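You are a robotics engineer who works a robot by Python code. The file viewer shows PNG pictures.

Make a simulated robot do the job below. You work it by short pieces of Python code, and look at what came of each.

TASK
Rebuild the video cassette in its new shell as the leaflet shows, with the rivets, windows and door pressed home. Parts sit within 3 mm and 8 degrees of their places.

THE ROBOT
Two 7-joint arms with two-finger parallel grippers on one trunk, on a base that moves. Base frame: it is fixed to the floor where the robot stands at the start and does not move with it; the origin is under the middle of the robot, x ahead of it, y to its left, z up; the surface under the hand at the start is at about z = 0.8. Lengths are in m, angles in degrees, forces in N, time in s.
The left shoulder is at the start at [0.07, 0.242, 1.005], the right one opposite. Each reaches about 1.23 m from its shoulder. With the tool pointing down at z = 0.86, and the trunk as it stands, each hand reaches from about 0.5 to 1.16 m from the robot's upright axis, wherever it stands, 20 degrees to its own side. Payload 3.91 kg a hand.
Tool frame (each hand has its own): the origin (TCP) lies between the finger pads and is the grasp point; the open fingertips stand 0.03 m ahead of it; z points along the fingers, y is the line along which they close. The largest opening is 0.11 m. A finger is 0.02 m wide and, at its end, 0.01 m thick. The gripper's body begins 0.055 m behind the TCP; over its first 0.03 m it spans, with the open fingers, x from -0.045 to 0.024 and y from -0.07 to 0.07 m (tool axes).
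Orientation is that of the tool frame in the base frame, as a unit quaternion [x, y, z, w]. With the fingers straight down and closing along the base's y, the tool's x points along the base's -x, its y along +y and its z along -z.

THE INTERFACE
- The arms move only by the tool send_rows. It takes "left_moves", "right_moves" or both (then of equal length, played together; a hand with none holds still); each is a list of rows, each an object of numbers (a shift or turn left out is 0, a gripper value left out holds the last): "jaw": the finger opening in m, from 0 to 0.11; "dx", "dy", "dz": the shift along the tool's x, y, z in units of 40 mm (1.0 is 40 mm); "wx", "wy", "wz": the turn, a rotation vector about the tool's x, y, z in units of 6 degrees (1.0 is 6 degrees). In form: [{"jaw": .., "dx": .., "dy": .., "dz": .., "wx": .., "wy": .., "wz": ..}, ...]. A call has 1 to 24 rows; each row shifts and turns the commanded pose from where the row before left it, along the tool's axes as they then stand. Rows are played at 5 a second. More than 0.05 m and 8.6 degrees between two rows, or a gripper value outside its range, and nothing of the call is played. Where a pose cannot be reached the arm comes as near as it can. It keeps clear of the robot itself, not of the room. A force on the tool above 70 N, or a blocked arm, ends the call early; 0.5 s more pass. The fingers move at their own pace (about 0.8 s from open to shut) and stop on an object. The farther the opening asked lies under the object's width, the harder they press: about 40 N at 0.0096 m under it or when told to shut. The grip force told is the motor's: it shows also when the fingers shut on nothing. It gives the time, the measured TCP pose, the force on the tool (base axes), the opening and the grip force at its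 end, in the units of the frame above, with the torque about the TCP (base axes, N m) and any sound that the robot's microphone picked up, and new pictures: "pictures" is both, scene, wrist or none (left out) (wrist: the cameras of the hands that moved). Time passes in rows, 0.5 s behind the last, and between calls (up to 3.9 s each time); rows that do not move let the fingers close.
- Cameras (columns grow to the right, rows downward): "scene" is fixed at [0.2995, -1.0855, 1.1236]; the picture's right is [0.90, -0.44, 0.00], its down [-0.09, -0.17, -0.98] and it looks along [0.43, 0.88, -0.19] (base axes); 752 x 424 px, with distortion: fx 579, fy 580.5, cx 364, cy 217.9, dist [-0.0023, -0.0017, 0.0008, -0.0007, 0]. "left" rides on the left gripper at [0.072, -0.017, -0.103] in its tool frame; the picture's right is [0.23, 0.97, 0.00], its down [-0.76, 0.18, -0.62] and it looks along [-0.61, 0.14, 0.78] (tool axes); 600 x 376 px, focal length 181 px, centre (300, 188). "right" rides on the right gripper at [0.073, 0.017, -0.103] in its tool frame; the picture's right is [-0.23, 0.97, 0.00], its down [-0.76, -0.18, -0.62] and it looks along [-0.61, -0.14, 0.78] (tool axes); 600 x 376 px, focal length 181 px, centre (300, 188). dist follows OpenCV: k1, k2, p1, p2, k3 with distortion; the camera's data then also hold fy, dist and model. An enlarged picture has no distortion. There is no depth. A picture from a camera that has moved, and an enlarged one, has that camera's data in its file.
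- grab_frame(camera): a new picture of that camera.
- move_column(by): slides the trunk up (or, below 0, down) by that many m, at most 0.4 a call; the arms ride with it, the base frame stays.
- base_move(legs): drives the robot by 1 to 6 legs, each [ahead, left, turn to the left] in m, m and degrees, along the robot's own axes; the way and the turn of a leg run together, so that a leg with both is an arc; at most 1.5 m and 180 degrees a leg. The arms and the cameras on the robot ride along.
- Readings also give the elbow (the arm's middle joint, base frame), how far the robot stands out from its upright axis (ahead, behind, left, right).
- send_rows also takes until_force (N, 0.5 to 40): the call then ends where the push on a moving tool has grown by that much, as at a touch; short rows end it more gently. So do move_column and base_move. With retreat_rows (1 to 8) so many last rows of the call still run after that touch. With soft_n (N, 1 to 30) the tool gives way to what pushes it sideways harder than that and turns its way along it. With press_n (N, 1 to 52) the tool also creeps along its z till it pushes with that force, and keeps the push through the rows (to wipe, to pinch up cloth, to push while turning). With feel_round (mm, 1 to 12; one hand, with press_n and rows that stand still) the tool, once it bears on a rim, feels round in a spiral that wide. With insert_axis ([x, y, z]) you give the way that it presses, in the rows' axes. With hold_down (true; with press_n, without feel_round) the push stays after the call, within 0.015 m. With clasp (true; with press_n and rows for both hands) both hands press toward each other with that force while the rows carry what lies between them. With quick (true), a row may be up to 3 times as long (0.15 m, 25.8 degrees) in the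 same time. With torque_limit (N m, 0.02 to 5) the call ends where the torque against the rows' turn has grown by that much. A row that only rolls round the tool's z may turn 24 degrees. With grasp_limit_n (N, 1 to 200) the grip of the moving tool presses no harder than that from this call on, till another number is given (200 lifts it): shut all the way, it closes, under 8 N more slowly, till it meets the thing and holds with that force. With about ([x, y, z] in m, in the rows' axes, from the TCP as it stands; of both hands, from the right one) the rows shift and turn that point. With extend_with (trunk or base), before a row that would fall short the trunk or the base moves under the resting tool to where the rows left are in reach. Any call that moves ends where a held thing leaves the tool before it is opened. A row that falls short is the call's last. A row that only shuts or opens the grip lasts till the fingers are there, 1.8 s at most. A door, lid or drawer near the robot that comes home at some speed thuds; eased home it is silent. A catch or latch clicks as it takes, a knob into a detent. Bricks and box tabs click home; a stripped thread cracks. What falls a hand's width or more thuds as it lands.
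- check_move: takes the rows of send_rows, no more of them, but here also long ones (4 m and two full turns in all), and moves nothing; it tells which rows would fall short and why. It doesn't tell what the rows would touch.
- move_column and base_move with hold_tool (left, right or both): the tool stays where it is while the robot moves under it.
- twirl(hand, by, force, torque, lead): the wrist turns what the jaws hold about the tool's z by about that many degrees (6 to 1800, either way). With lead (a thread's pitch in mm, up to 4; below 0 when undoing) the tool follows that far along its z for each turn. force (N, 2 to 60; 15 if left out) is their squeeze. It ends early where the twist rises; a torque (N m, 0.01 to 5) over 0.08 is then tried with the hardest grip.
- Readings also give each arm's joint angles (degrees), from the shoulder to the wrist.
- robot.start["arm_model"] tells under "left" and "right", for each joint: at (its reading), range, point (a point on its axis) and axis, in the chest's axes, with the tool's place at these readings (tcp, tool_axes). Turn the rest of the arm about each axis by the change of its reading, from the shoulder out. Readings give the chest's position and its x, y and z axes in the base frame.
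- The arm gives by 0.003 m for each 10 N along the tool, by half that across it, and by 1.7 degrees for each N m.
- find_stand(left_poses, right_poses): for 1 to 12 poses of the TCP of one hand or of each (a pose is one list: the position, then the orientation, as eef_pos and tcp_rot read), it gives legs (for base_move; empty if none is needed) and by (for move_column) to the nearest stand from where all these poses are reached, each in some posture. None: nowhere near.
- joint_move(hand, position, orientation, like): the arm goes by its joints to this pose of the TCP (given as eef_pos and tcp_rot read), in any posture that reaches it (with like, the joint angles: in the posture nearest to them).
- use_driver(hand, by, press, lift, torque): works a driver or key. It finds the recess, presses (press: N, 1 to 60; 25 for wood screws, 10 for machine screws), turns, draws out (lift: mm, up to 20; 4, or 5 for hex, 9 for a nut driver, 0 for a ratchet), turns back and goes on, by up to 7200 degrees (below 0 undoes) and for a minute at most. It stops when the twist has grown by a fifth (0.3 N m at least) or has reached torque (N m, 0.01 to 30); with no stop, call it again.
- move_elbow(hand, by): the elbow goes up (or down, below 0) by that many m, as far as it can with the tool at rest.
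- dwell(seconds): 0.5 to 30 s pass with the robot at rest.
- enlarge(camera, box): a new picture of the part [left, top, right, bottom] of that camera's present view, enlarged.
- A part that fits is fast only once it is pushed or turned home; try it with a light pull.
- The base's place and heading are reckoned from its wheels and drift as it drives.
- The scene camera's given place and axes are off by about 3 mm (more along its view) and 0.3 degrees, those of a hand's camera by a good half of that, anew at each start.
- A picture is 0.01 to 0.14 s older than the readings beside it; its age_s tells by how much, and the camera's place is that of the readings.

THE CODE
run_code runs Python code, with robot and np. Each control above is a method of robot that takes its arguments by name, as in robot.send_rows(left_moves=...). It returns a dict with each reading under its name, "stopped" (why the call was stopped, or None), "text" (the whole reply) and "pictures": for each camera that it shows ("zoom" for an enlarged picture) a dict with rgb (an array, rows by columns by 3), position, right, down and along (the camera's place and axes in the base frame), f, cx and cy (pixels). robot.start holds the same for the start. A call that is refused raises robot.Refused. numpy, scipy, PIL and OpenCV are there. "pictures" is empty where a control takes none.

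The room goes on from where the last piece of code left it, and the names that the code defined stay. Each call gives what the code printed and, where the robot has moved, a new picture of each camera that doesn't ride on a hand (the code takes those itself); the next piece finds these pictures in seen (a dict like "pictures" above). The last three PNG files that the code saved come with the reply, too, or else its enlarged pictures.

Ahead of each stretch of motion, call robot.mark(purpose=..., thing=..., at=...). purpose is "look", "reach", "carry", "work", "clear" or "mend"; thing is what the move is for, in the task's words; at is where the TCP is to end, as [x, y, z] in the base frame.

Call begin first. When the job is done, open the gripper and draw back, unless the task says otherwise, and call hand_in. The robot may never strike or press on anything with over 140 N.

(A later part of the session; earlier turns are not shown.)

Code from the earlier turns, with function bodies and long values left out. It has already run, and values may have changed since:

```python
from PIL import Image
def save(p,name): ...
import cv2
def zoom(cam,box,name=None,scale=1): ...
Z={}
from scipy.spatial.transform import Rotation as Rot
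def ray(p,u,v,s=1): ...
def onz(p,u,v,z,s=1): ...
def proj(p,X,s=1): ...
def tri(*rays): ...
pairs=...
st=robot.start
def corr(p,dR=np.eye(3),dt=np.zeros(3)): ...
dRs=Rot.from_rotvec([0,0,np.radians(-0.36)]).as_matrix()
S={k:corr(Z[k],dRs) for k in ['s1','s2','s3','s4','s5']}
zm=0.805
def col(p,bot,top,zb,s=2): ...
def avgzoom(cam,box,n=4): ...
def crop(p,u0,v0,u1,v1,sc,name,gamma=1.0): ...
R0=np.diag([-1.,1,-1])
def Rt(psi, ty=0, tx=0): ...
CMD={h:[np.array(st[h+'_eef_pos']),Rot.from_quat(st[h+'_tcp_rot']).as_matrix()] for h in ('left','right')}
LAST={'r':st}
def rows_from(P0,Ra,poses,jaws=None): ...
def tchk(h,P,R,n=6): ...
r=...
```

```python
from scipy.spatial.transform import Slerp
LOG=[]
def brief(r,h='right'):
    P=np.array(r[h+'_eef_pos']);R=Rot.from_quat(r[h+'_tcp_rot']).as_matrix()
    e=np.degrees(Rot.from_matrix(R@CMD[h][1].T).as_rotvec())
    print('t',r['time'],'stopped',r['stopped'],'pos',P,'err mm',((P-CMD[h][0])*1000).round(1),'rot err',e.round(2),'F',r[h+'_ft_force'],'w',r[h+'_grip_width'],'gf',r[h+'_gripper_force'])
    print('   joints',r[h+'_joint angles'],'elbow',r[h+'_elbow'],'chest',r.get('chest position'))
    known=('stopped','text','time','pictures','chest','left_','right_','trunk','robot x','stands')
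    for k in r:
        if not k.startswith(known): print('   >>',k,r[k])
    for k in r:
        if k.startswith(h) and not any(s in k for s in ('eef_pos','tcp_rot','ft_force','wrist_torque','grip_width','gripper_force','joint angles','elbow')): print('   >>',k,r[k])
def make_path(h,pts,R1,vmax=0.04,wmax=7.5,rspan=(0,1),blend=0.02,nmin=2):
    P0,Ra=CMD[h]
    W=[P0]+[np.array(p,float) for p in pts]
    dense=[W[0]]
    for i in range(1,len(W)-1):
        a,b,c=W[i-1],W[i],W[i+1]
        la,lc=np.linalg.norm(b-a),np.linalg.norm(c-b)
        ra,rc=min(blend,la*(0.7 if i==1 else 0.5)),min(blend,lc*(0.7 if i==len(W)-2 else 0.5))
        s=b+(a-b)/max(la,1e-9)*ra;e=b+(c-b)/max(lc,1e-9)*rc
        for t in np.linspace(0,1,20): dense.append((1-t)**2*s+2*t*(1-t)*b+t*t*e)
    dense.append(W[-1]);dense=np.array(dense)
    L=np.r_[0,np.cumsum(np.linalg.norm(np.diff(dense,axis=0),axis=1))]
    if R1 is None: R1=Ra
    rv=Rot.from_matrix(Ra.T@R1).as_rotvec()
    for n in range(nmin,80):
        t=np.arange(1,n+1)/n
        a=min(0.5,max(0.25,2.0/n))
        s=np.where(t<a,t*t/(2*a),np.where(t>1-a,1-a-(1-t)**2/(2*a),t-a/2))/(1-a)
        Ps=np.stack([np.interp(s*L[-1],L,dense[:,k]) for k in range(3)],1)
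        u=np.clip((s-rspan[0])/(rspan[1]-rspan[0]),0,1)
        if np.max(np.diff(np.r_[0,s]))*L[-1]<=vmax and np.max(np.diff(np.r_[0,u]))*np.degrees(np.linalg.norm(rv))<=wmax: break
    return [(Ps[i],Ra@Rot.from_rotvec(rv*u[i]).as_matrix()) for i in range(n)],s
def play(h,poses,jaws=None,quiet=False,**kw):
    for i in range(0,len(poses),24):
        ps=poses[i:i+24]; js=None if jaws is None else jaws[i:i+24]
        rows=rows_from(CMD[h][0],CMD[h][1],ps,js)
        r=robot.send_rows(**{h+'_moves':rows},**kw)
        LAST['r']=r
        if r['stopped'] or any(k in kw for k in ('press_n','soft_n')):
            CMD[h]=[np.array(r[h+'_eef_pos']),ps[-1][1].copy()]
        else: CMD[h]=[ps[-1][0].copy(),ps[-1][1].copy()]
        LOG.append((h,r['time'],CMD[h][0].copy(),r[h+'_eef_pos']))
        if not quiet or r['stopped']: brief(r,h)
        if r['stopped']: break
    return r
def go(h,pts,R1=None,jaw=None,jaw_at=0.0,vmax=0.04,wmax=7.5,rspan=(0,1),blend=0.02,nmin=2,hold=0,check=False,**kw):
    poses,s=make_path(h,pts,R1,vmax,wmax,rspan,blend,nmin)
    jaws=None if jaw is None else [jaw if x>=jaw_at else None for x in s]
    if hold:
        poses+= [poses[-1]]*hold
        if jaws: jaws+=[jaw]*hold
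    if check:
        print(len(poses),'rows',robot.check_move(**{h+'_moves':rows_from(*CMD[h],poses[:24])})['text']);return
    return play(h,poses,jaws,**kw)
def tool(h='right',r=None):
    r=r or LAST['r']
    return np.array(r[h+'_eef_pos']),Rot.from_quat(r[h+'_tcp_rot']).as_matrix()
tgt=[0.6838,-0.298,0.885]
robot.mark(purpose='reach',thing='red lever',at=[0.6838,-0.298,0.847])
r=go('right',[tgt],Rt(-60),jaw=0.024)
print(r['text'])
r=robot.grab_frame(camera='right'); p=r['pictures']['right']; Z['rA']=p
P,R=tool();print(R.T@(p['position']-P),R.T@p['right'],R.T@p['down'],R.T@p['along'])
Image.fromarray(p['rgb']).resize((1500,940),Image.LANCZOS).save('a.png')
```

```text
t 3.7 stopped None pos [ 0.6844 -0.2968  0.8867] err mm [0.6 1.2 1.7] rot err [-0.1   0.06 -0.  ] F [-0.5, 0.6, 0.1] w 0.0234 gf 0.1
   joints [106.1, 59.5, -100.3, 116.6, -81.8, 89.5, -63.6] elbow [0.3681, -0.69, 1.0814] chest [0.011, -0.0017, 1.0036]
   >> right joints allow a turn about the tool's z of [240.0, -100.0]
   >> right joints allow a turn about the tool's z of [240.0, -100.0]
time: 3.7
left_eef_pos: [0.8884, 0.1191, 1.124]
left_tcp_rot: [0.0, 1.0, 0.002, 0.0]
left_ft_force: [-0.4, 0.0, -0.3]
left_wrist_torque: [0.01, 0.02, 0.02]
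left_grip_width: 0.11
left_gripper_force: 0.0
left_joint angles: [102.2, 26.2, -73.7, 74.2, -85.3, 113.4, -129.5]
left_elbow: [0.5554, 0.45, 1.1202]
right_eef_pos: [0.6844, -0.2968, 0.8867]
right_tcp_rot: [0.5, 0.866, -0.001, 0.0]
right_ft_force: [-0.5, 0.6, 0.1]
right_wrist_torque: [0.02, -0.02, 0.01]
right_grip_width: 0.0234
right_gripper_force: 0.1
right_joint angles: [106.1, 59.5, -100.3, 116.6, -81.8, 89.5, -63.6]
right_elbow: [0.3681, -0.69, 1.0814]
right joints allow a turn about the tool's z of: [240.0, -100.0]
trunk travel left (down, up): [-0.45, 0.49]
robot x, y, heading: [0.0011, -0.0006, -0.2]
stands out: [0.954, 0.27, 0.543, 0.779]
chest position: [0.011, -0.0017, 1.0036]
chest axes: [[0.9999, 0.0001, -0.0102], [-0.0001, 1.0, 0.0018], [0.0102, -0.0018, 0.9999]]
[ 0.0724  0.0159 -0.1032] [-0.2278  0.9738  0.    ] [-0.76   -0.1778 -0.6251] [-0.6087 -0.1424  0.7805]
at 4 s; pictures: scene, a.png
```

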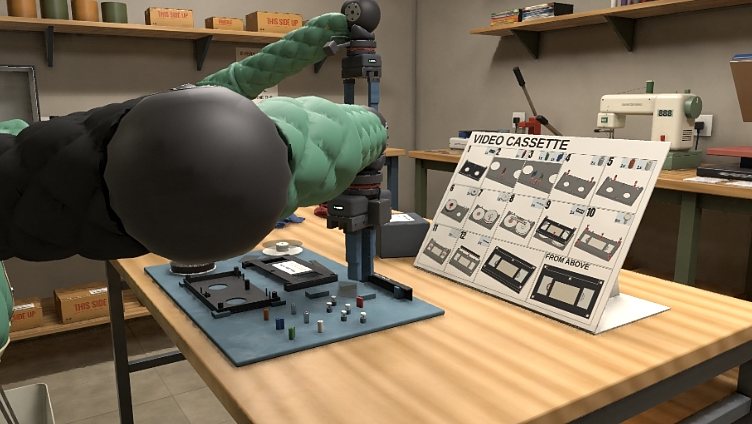

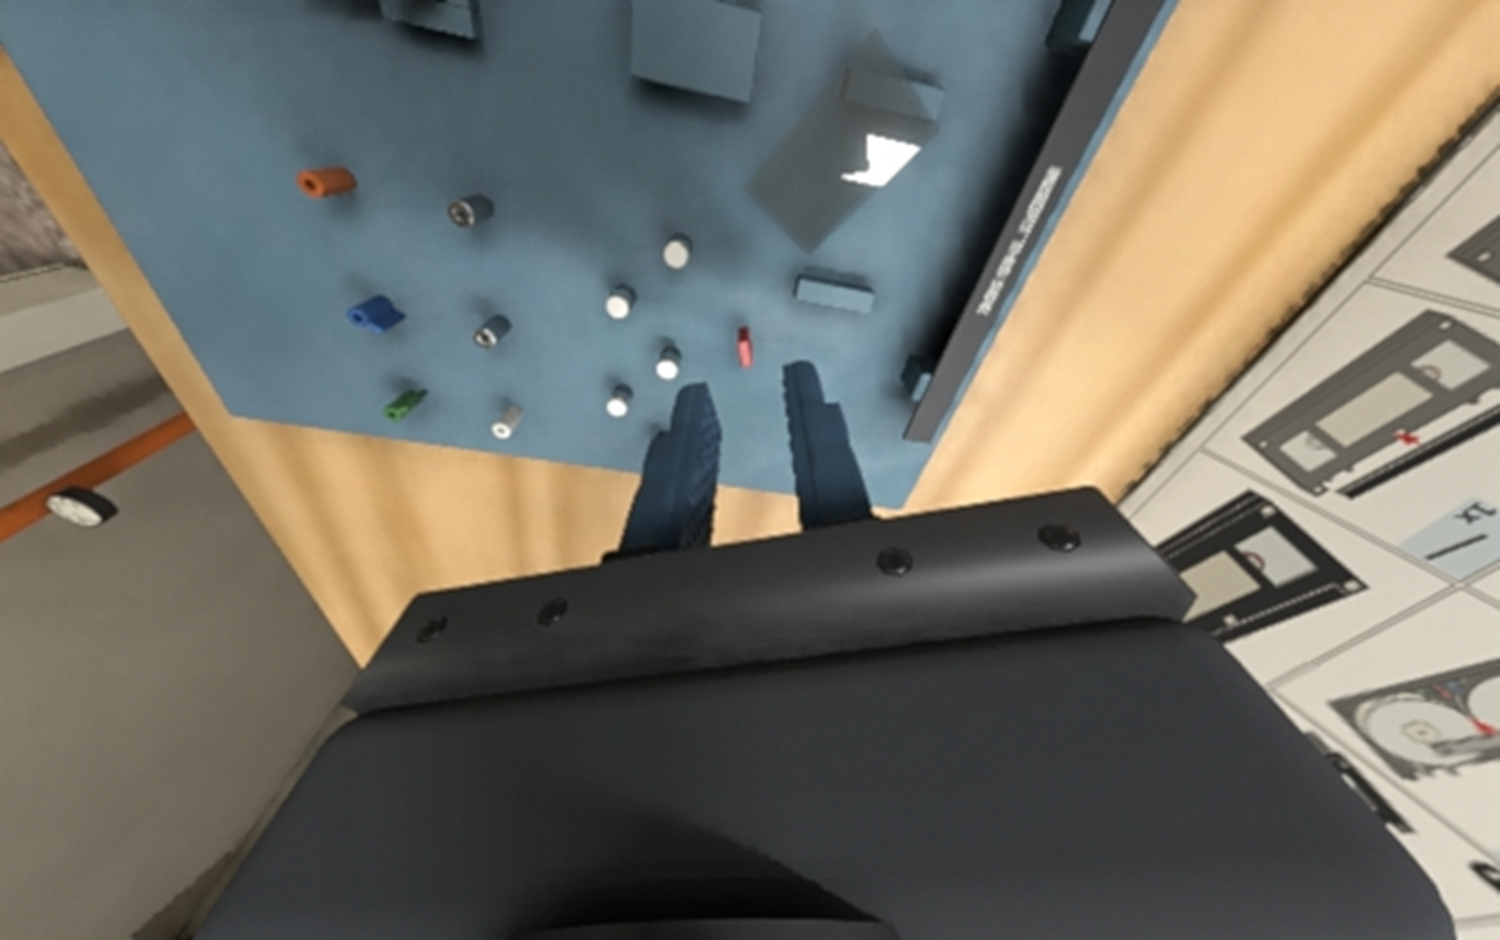

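```python
import time, pickle
def mosaic(cam,box,k=6):
    # stitched enlarged pictures: returns picture dict with f = k * base f
    x0,y0,x1,y1=box
    tw,th=600/k,376/k
    nx=int(np.ceil((x1-x0)/(tw-2)));ny=int(np.ceil((y1-y0)/(th-2)))
    W,H=int((x1-x0)*k),int((y1-y0)*k)
    out=np.zeros((H,W,3),np.uint8);F=181.3*k;CX=(300-x0)*k;CY=(188-y0)*k
    for j in range(ny):
        for i in range(nx):
            l=min(x0+i*(tw-2),600-tw);t=min(y0+j*(th-2),376-th)
            p=zoom(cam,[l,t,l+tw,t+th])
            s=F/p['f']
            M=np.array([[s,0,CX-s*p['cx']+0.5*s-0.5],[0,s,CY-s*p['cy']+0.5*s-0.5]])
            w=cv2.warpAffine(p['rgb'],M,(W,H),flags=cv2.INTER_CUBIC)
            m=np.zeros(p['rgb'].shape[:2],np.uint8);m[2:-2,2:-2]=255
            m=cv2.warpAffine(m,M,(W,H),flags=cv2.INTER_NEAREST)>0
            out[m]=w[m]
    q=dict(p);q.update(rgb=out,f=F,cx=CX,cy=CY)
    q['tool']=tool(cam);q['cam']=cam
    return q
t0=time.time()
Z['mA']=mosaic('right',[110,0,400,210])
print(time.time()-t0,Z['mA']['rgb'].shape,Z['mA']['position'])
save(Z['mA'],'a.png')
p=zoom('right',[250,100,350,162.67]);print({k:v for k,v in p.items() if k!='rgb'})
```

```text
7.453958511352539 (1260, 1740, 3) [ 0.6621 -0.226   0.9898]
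{'position': array([ 0.6621, -0.226 ,  0.9898]), 'right': array([ 0.9572,  0.2896, -0.0015]), 'down': array([ 0.2266, -0.746 ,  0.6262]), 'along': array([ 0.1802, -0.5997, -0.7796]), 'f': 1086.9, 'cx': 300.0, 'cy': 527.7, 'age_s': 0.027}
at 4 s; pictures: a.png
```

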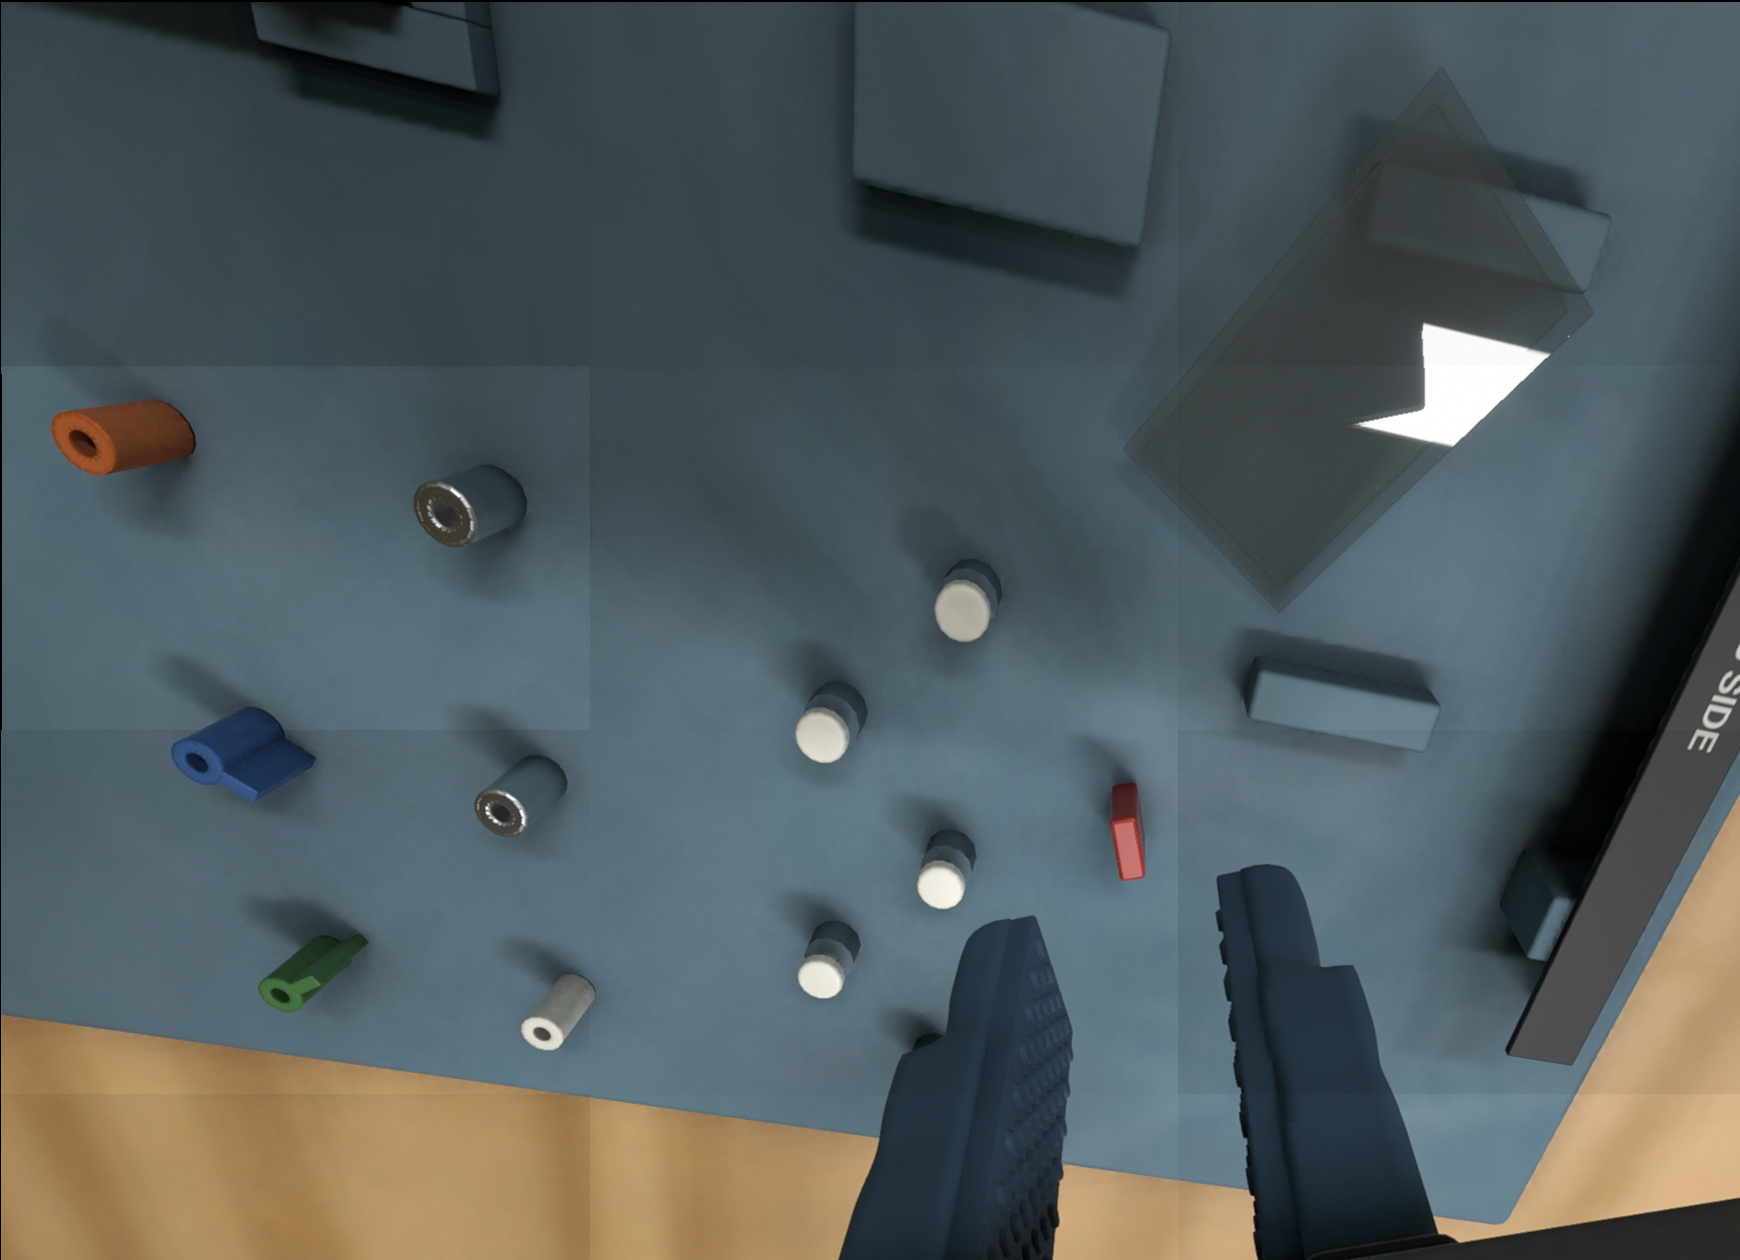

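```python
from scipy.optimize import least_squares
from PIL import ImageDraw
MT_t=np.array([0.0725,0.0159,-0.1033])
def axes(p): return np.stack([p['right'],p['down'],p['along']],1)
def orth(M):
    U,_,Vt=np.linalg.svd(M);return U@Vt
MT_R=orth(np.array([[-0.2277,0.9738,-0.0005],[-0.7598,-0.1781,-0.6252],[-0.6089,-0.1419,0.7804]]).T)
for k in ['s1','s2','s3','s4','s5']: Z[k]['cam']='scene'
for k in ['r0','r1','r2','r3','rfL','rfR']: Z[k]['cam']='right'
OBS=[]  # pic, point, u, v, sigma
def ob(pic,s,sig=1.0,**pts):
    for n,(u,v) in pts.items():
        for o in list(OBS):
            if o[0]==pic and o[1]==n: OBS.remove(o)
        OBS.append((pic,n,u/s,v/s,sig))
def posekey(p): return tuple(np.round(p['position'],4))
CAL={'mount':np.zeros(6),'scene':np.zeros(6),'pose':{},'pts':{},'fin':np.zeros(3)}
def fixcam(p,cal=None,usepose=True):
    cal=cal or CAL
    Rc=orth(axes(p));C=np.array(p['position'],float)
    if p.get('cam','scene')=='scene':
        e=cal['scene'];Rc=Rc@Rot.from_rotvec(e[3:]).as_matrix();C=C+e[:3]
    else:
        Rtool=Rc@MT_R.T;Ptool=C-Rtool@MT_t
        if usepose and posekey(p) in cal['pose']:
            e=cal['pose'][posekey(p)];Ptool=Ptool+e[:3];Rtool=Rot.from_rotvec(e[3:]).as_matrix()@Rtool
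        e=cal['mount'];C=Ptool+Rtool@(MT_t+e[:3]);Rc=Rtool@MT_R@Rot.from_rotvec(e[3:]).as_matrix()
    q=dict(p);q.update(position=C,right=Rc[:,0],down=Rc[:,1],along=Rc[:,2])
    if p.get('cam','scene')!='scene': q['P']=Ptool;q['R']=Rtool
    return q
FOBS=[] # pic, sx, sy, width, u, v
ZEQ=[]  # groups with the same height
SIGP=(0.0003,np.radians(0.06))
def bundle(verbose=True):
    names=sorted({o[1] for o in OBS});names=[n for n in names if len({posekey(Z[o[0]]) for o in OBS if o[1]==n})>=2 or any(n in g for g in ZEQ)]
    keys=sorted({posekey(Z[o[0]]) for o in OBS if Z[o[0]]['cam']=='right'})
    X0=[]
    for n in names:
        rs=[ray(fixcam(Z[o[0]]),o[2],o[3]) for o in OBS if o[1]==n]
        if len({posekey(Z[o[0]]) for o in OBS if o[1]==n})>=2: X0.append(tri(*rs)[0])
        else: o_,d_=rs[0];X0.append(o_+d_*(0.82-o_[2])/d_[2])
    def unpack(x):
        cal={'mount':x[:6],'scene':x[6:12],'fin':x[12:15],'pose':{k:x[15+6*i:21+6*i] for i,k in enumerate(keys)}}
        X=x[15+6*len(keys):].reshape(-1,3);cal['pts']=dict(zip(names,X));return cal
    obs=[o for o in OBS if o[1] in names]
    pics=sorted({o[0] for o in obs}|{o[0] for o in FOBS})
    def res(x,split=False):
        cal=unpack(x);C={k:fixcam(Z[k],cal) for k in pics}
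        r=[(proj(C[o[0]],cal['pts'][o[1]])-o[2:4])/o[4] for o in obs]
        f=cal['fin']
        rf=[(proj(C[o[0]],C[o[0]]['P']+C[o[0]]['R']@np.array([o[1]*(0.0095+f[0]),o[2]*(o[3]/2+f[1]),0.0295+f[2]]))-o[4:6])/1.5 for o in FOBS]
        if split: return r,rf
        pr=[cal['mount'][:3]/0.0018,cal['mount'][3:]/np.radians(0.2),cal['scene'][:3]/0.004,cal['scene'][3:]/np.radians(0.3),f/0.0006]
        for k in keys: pr+=[cal['pose'][k][:3]/SIGP[0],cal['pose'][k][3:]/SIGP[1]]
        for g in ZEQ:
            zs=np.array([cal['pts'][n][2] for n in g if n in names]);pr.append((zs-zs.mean())/0.0001)
        return np.concatenate(r+rf+pr)
    x0=np.r_[CAL['mount'],CAL['scene'],CAL['fin'],np.concatenate([CAL['pose'].get(k,np.zeros(6)) for k in keys]),np.ravel(X0)]
    s=least_squares(res,x0,x_scale=0.001,loss='soft_l1',f_scale=2.0)
    CAL.update(unpack(s.x))
    sd=np.sqrt(np.diag(np.linalg.inv(s.jac.T@s.jac)))
    r,rf=res(s.x,True)
    print('rms',np.sqrt(np.mean(np.square(r))),'mount mm',CAL['mount'][:3]*1000,'+-',sd[:3]*1000,'deg',np.degrees(CAL['mount'][3:]),'\nscene',CAL['scene'][:3]*1000,np.degrees(CAL['scene'][3:]),'fin',CAL['fin']*1000)
    for o,e in zip(obs,r):
        if np.linalg.norm(e)>2.2: print('  big',o[0],o[1],e.round(1))
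    if verbose:
        print('finger res',np.round(rf,1).tolist())
        for k in keys: print(' pose',k,(CAL['pose'][k][:3]*1000).round(2),np.degrees(CAL['pose'][k][3:]).round(3))
        for i,n in enumerate(names): print(' ',n,CAL['pts'][n],(sd[15+6*len(keys)+3*i:][:3]*1000).round(2))
def sheet(items,name,half=30,sc=4,cols=6,gamma=1.0):
    # items: (pic,label,u,v)
    n=len(items);rows=(n+cols-1)//cols;S_=2*half*sc
    im=Image.new('RGB',(cols*S_,rows*S_));d=ImageDraw.Draw(im)
    for i,(p,l,u,v) in enumerate(items):
        M=np.array([[sc,0,S_/2-sc*(u-0.5)-0.5],[0,sc,S_/2-sc*(v-0.5)-0.5]])
        w=cv2.warpAffine(p['rgb'],M,(S_,S_),flags=cv2.INTER_CUBIC)
        if gamma!=1: w=(255*(w/255.)**gamma).astype(np.uint8)
        ox,oy=(i%cols)*S_,(i//cols)*S_
        im.paste(Image.fromarray(w),(ox,oy));cx,cy=ox+S_//2,oy+S_//2
        for a,b in ((-14,-4),(4,14)):
            d.line([cx+a,cy,cx+b,cy],fill=(255,0,255));d.line([cx,cy+a,cx,cy+b],fill=(255,0,255))
        d.text((ox+3,oy+3),f'{l} {u:.1f},{v:.1f}',fill=(255,255,0))
    im.save(name)
ob('s2',2,0.7,white=(785,495),steel2=(617,387),steel1=(463,288),orange=(133,355),blue=(276,462),green=(434,576),rivA=(892,276),rivB=(943,201),rivC=(1066,376),rivD=(1114,295),rivE=(1301,397),w1=(986,191),w2=(1004,10),w3=(1232,33),w4=(1224,217),lever=(1259,208))
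ob('r1',2.5,0.7,white=(305,277),steel2=(637,138),rivA=(737,507),rivB=(874,602),rivC=(422,627),rivD=(563,716),rivE=(267,823),w1=(978,683),w2=(1284,779),w4=(809,906),lever=(635,889))
ob('r2',2.5,0.7,w3=(752,482),door1=(1127,547),door2=(1101,622),door3=(113,862),door4=(113,922))
ob('s4',2,0.7,door1=(537,205),door2=(605,192),door3=(1160,480),door4=(1235,462))
ob('mA',1,1.0,rivB=(962,612),rivA=(821,736),rivD=(941,886),rivC=(821,978),white=(541,1034),steel2=(500,813),steel1=(444,514),orange=(83,441),blue=(197,762),green=(280,995),w1=(1124,449),w2=(1442,67),w3=(1594,312),w4=(1280,612),door3=(1507,1053),door4=(1572,1065),lever=(1129,849))
FOBS+=[('rfL',1,-1,0.11,954/2.5,193/2.5),('rfL',-1,-1,0.11,1096/2.5,461/2.5),('rfR',1,1,0.11,353/2.5,211/2.5),('rfR',-1,1,0.11,353/2.5,537/2.5),('mA',1,-1,0.0238,1035,915),('mA',-1,-1,0.0238,1072,1030),('mA',1,1,0.0238,1217,877)]
ZEQ+=[['rivA','rivB','rivC','rivD','rivE'],['white','steel1','steel2','orange','blue','green'],['door1','door2','door3','door4']]
bundle()
sheet([(Z[o[0]],o[1],o[2],o[3]) for o in OBS if o[0]=='mA'],'a.png')
sheet([(Z[o[0]],o[1],o[2],o[3]) for o in OBS if o[0] in('r1','r2')],'b.png',half=20,sc=6)
sheet([(Z[o[0]],o[1],o[2],o[3]) for o in OBS if o[0] in('s2','s4')],'c.png',half=20,sc=6)
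```

```text
rms 0.5495557969579339 mount mm [ 1.5572  1.3922 -0.4615] +- [0.4025 0.242  0.7081] deg [ 0.0714 -0.0569 -0.0162] 
scene [ 5.1979  4.0727 -2.0538] [0.0022 0.1112 0.4415] fin [0.0817 0.5987 0.0057]
finger res [[0.2, 0.4], [-0.1, -0.5], [0.2, -0.1], [0.1, 0.0], [-0.0, 0.2], [0.3, 0.3], [-0.5, -0.4]]
 pose (np.float64(0.5719), np.float64(-0.5578), np.float64(1.2264)) [ 0.04 -0.05  0.06] [-0.022 -0.006 -0.029]
 pose (np.float64(0.6621), np.float64(-0.226), np.float64(0.9898)) [-0.06  0.03 -0.04] [ 0.014 -0.005  0.019]
  blue [ 0.5393 -0.3253  0.8228] [0.43 0.47 0.79]
  door1 [ 0.7411 -0.1546  0.8281] [0.51 0.65 0.87]
  door2 [ 0.7534 -0.1532  0.8281] [0.52 0.66 0.87]
  door3 [ 0.7582 -0.3126  0.828 ] [0.38 0.4  0.86]
  door4 [ 0.7706 -0.3111  0.8281] [0.4  0.41 0.86]
  green [ 0.544  -0.3681  0.8228] [0.42 0.51 0.79]
  lever [ 0.6822 -0.297   0.8228] [0.35 0.39 0.83]
  orange [ 0.5348 -0.2822  0.8228] [0.45 0.46 0.79]
  rivA [ 0.6316 -0.2939  0.8209] [0.35 0.4  0.8 ]
  rivB [ 0.649  -0.2699  0.8209] [0.36 0.39 0.81]
  rivC [ 0.6364 -0.3375  0.8209] [0.35 0.4  0.8 ]
  rivD [ 0.6539 -0.3135  0.8209] [0.35 0.39 0.8 ]
  rivE [ 0.6586 -0.3574  0.8209] [0.39 0.43 0.81]
  steel1 [ 0.5794 -0.2776  0.8228] [0.4  0.42 0.79]
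  steel2 [ 0.5841 -0.3203  0.8228] [0.37 0.42 0.79]
  w1 [ 0.666  -0.2447  0.8123] [0.37 0.4  0.86]
  w2 [ 0.6894 -0.1985  0.8217] [0.4  0.44 0.89]
  w3 [ 0.7188 -0.2126  0.8179] [0.4  0.43 0.89]
  w4 [ 0.6953 -0.2589  0.8082] [0.37 0.4  0.87]
  white [ 0.5887 -0.3632  0.8229] [0.37 0.43 0.79]
at 4 s; pictures: a.png, b.png, c.png
```

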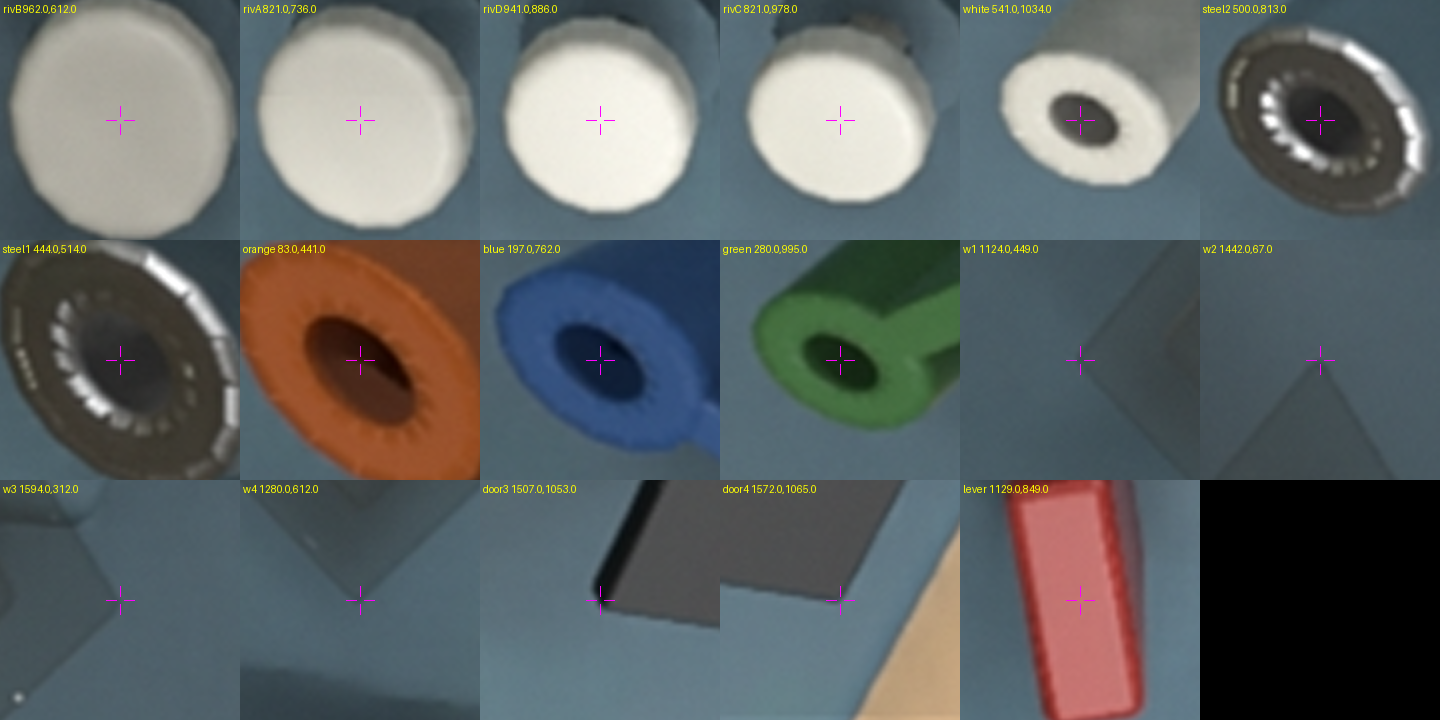

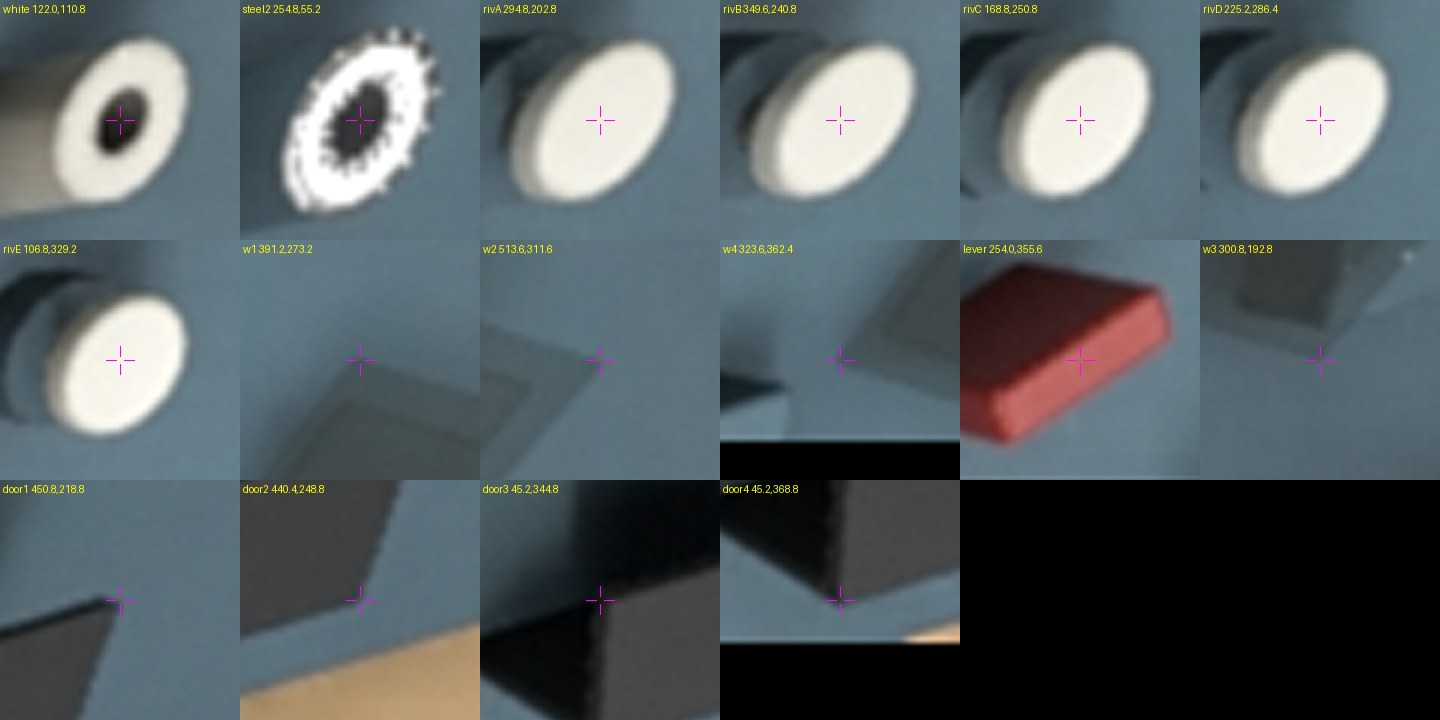

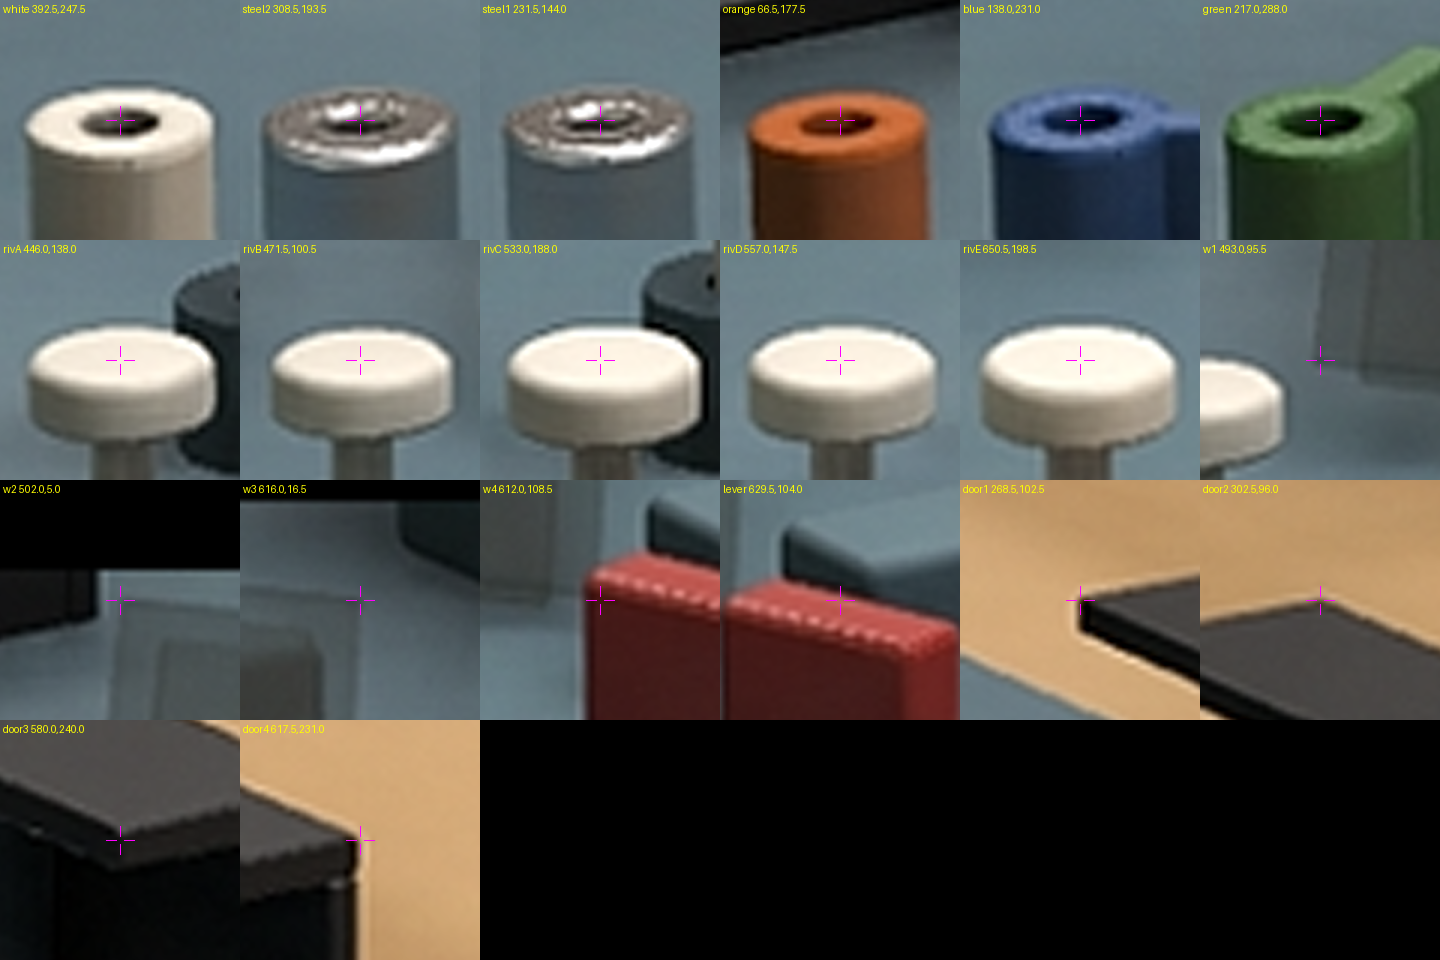

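```python
c=fixcam(Z['mA'])
L=np.array([onz(c,*uv,0.8226) for uv in [(1112.5,820),(1137,817),(1145,877),(1121,880.5)]]);print(L,L.mean(0))
d=(L[3]+L[2]-L[0]-L[1])/2;print(np.degrees(np.arctan2(d[1],d[0])),np.linalg.norm(d),np.linalg.norm(L[1]-L[0]))
for n,uv in (('blue',(255,798)),('green',(316,981))):
    T=onz(c,*uv,0.8228);d=T-CAL['pts'][n];print(n,np.degrees(np.arctan2(d[1],d[0])),np.linalg.norm(d))
def sync(h='right'):
    p=robot.grab_frame(camera=h)['pictures'][h]
    R=orth(axes(p))@MT_R.T;P=np.array(p['position'])-R@MT_t
    CMD[h]=[P.copy(),R.copy()]
    return P,R
def yaw(R): return np.degrees(np.arctan2(-R[1,0],-R[0,0]))
P,R=sync();print(P,tool()[0],yaw(R),R[:,2])
```

```text
[[ 0.6783 -0.2931  0.8226]
 [ 0.6819 -0.2914  0.8226]
 [ 0.6862 -0.301   0.8226]
 [ 0.6826 -0.3028  0.8226]] [ 0.6823 -0.2971  0.8226]
-66.19187992574857 0.010563936507695694 0.00397641947757571
blue -26.202482165936203 0.008434477879501428
green 37.08904116004246 0.008347260105283465
[ 0.6844 -0.2969  0.8866] [ 0.6844 -0.2968  0.8867] -60.00679915929576 [-0.0016 -0.0018 -1.    ]
at 4 s; pictures: none, as the robot has not moved
```

```python
r=go('right',[[0.6823,-0.2971,0.8468]],Rt(-66.2),jaw=0.016,vmax=0.015)
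Z['mB']=mosaic('right',[110,0,400,210]);save(Z['mB'],'a.png')
Z['sB']=zoom('scene',[298,265,423,335],'b.png',2);Z['sB']['cam']='scene'
P,R=sync();print(P,yaw(R),R[:,2])
```

```text
t 5.0 stopped None pos [ 0.6818 -0.2977  0.8468] err mm [-0.5 -0.6  0. ] rot err [ 0.2  -0.54 -0.13] F [-1.5, -0.4, -0.6] w 0.0155 gf 0.0
   joints [104.3, 59.9, -102.4, 117.5, -84.3, 86.2, -57.1] elbow [0.363, -0.6902, 1.0725] chest [0.0101, -0.0017, 1.0026]
   >> right joints allow a turn about the tool's z of [230.0, -110.0]
   >> right joints allow a turn about the tool's z of [230.0, -110.0]
[ 0.6822 -0.2972  0.8466] -66.3603901824319 [ 0.0024  0.0064 -1.    ]
at 5 s; pictures: scene, a.png, b.png
```

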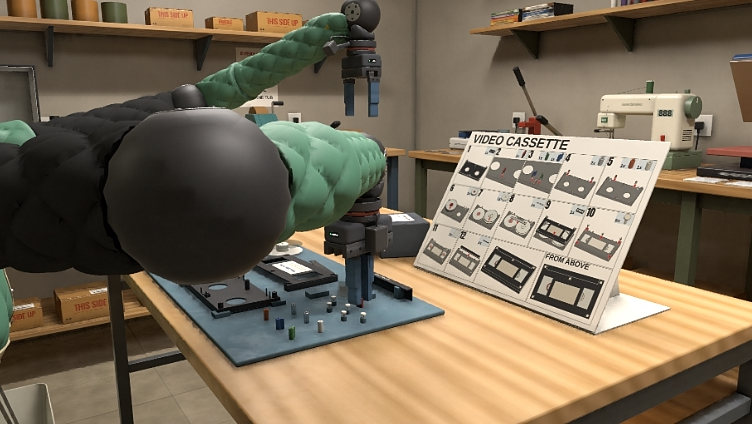

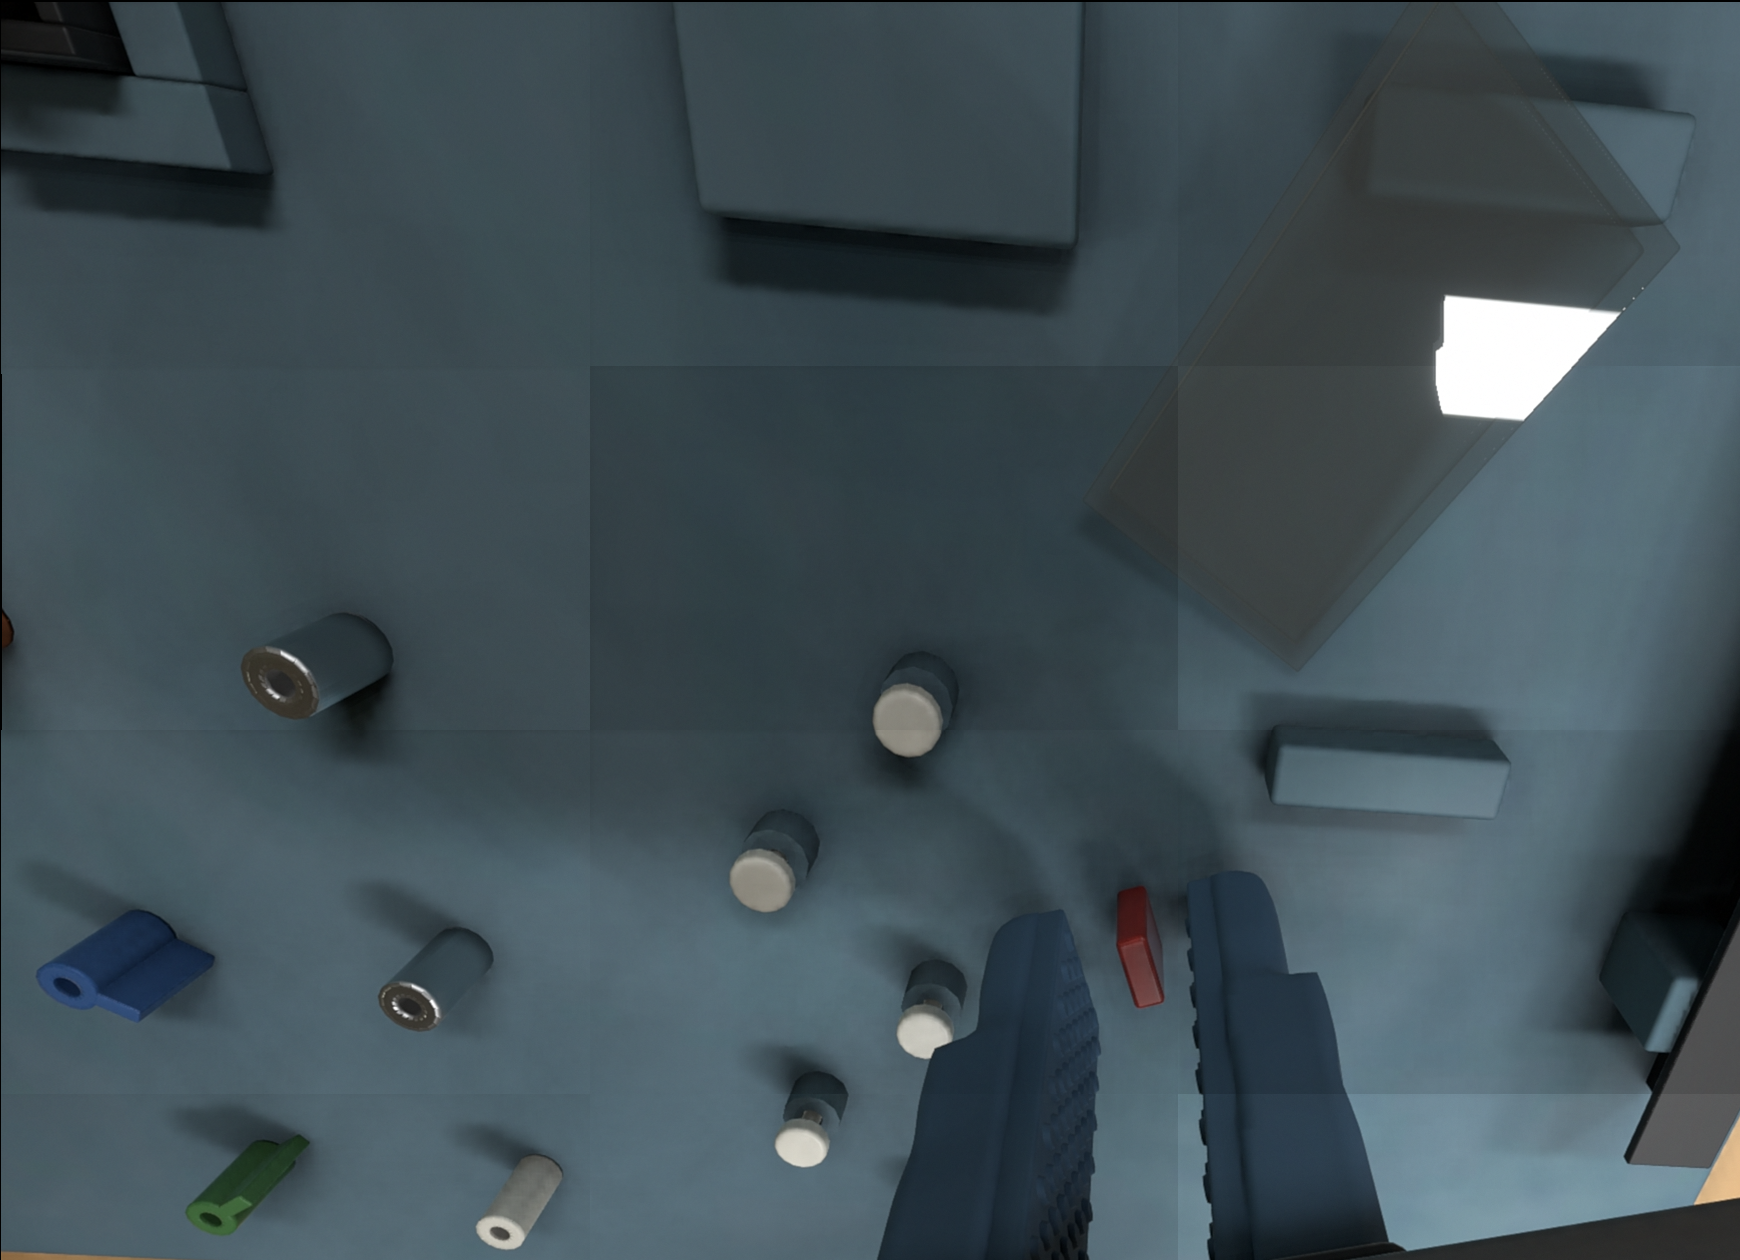

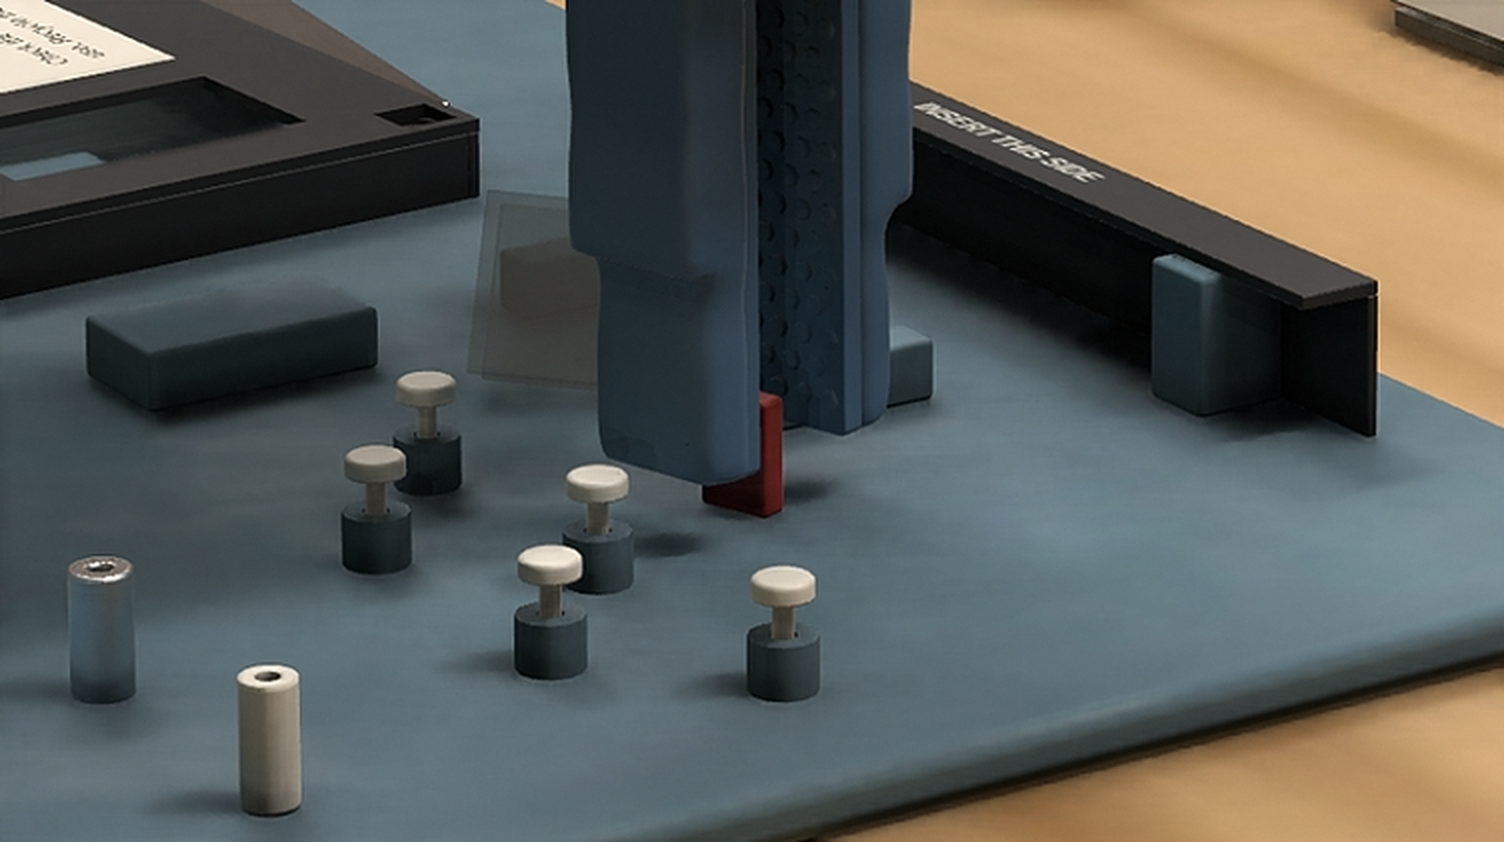

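```python
ob('mB',1,1.0,rivB=(907,721),rivA=(761,881),rivD=(925,1031),rivC=(802,1143),white=(500,1233),steel2=(409,1006),steel1=(280,683),blue=(67,987),green=(211,1220),w1=(1085,497),w3=(1681,247),w4=(1297,672),door3=(1629,1163),lever=(1142,972))
FOBS+=[('mB',1,-1,0.016,1063,909),('mB',-1,-1,0.016,1099,1025),('mB',1,1,0.016,1186,882)]
bundle()
c=fixcam(Z['mB'])
print('lever in tool',c['R'].T@(CAL['pts']['lever']-c['P']))
cs=fixcam(Z['sB'])
for sx in (-1,1):
    for sy in (-1,1): print(sx,sy,proj(cs,c['P']+c['R']@np.array([sx*0.01,sy*0.008,0.03]),2))
sheet([(Z[o[0]],o[1],o[2],o[3]) for o in OBS if o[0]=='mB'],'a.png')
print(Z['mB']['position'],robot.grab_frame(camera='right')['pictures']['right']['position'])
```

```text
rms 0.630257697029092 mount mm [ 1.3298  1.356  -0.3663] +- [0.3501 0.2217 0.669 ] deg [ 0.1178 -0.0569 -0.0153] 
scene [ 4.6278  3.598  -2.3219] [0.0131 0.1255 0.4335] fin [ 0.0746  0.5223 -0.0198]
  big r1 w4 [-2.3  0. ]
finger res [[0.1, 0.3], [-0.1, -0.5], [0.2, -0.3], [0.0, -0.1], [0.2, 0.0], [0.5, 0.3], [-0.9, -0.4], [-0.0, 0.1], [-0.2, 0.2], [0.5, 0.4]]
 pose (np.float64(0.5719), np.float64(-0.5578), np.float64(1.2264)) [ 0.04 -0.05  0.08] [-0.021 -0.009 -0.037]
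 pose (np.float64(0.6621), np.float64(-0.226), np.float64(0.9898)) [-0.06  0.39 -0.17] [0.012 0.011 0.002]
 pose (np.float64(0.6674), np.float64(-0.2251), np.float64(0.9503)) [-0.   -0.34  0.11] [ 0.008 -0.016  0.025]
  blue [ 0.5391 -0.3252  0.8224] [0.35 0.41 0.72]
  door1 [ 0.7412 -0.1544  0.8278] [0.44 0.6  0.78]
  door2 [ 0.7535 -0.1529  0.8278] [0.44 0.61 0.78]
  door3 [ 0.7584 -0.3124  0.8277] [0.3  0.36 0.77]
  door4 [ 0.7707 -0.3109  0.8278] [0.32 0.38 0.78]
  green [ 0.5438 -0.368   0.8224] [0.34 0.45 0.72]
  lever [ 0.6823 -0.2968  0.8224] [0.25 0.34 0.76]
  orange [ 0.5347 -0.282   0.8224] [0.37 0.41 0.73]
  rivA [ 0.6316 -0.2936  0.8204] [0.26 0.34 0.73]
  rivB [ 0.6491 -0.2696  0.8204] [0.26 0.33 0.74]
  rivC [ 0.6364 -0.3372  0.8204] [0.26 0.36 0.73]
  rivD [ 0.6539 -0.3131  0.8204] [0.25 0.34 0.73]
  rivE [ 0.6586 -0.3571  0.8204] [0.32 0.4  0.74]
  steel1 [ 0.5793 -0.2774  0.8224] [0.31 0.36 0.73]
  steel2 [ 0.584  -0.3201  0.8224] [0.28 0.37 0.72]
  w1 [ 0.6661 -0.2443  0.8118] [0.27 0.34 0.78]
  w2 [ 0.6895 -0.1982  0.8213] [0.32 0.38 0.81]
  w3 [ 0.7188 -0.2125  0.8176] [0.32 0.36 0.81]
  w4 [ 0.6952 -0.2588  0.8079] [0.27 0.34 0.79]
  white [ 0.5887 -0.363   0.8225] [0.28 0.39 0.72]
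lever in tool [0.0006 0.0003 0.0243]
-1 -1 [762.2719 465.0042]
-1 1 [841.19   432.2812]
1 -1 [645.9578 431.9005]
1 1 [725.3064 400.0527]
[ 0.6674 -0.2251  0.9503] [ 0.6674 -0.2251  0.9503]
at 5 s; pictures: a.png
```

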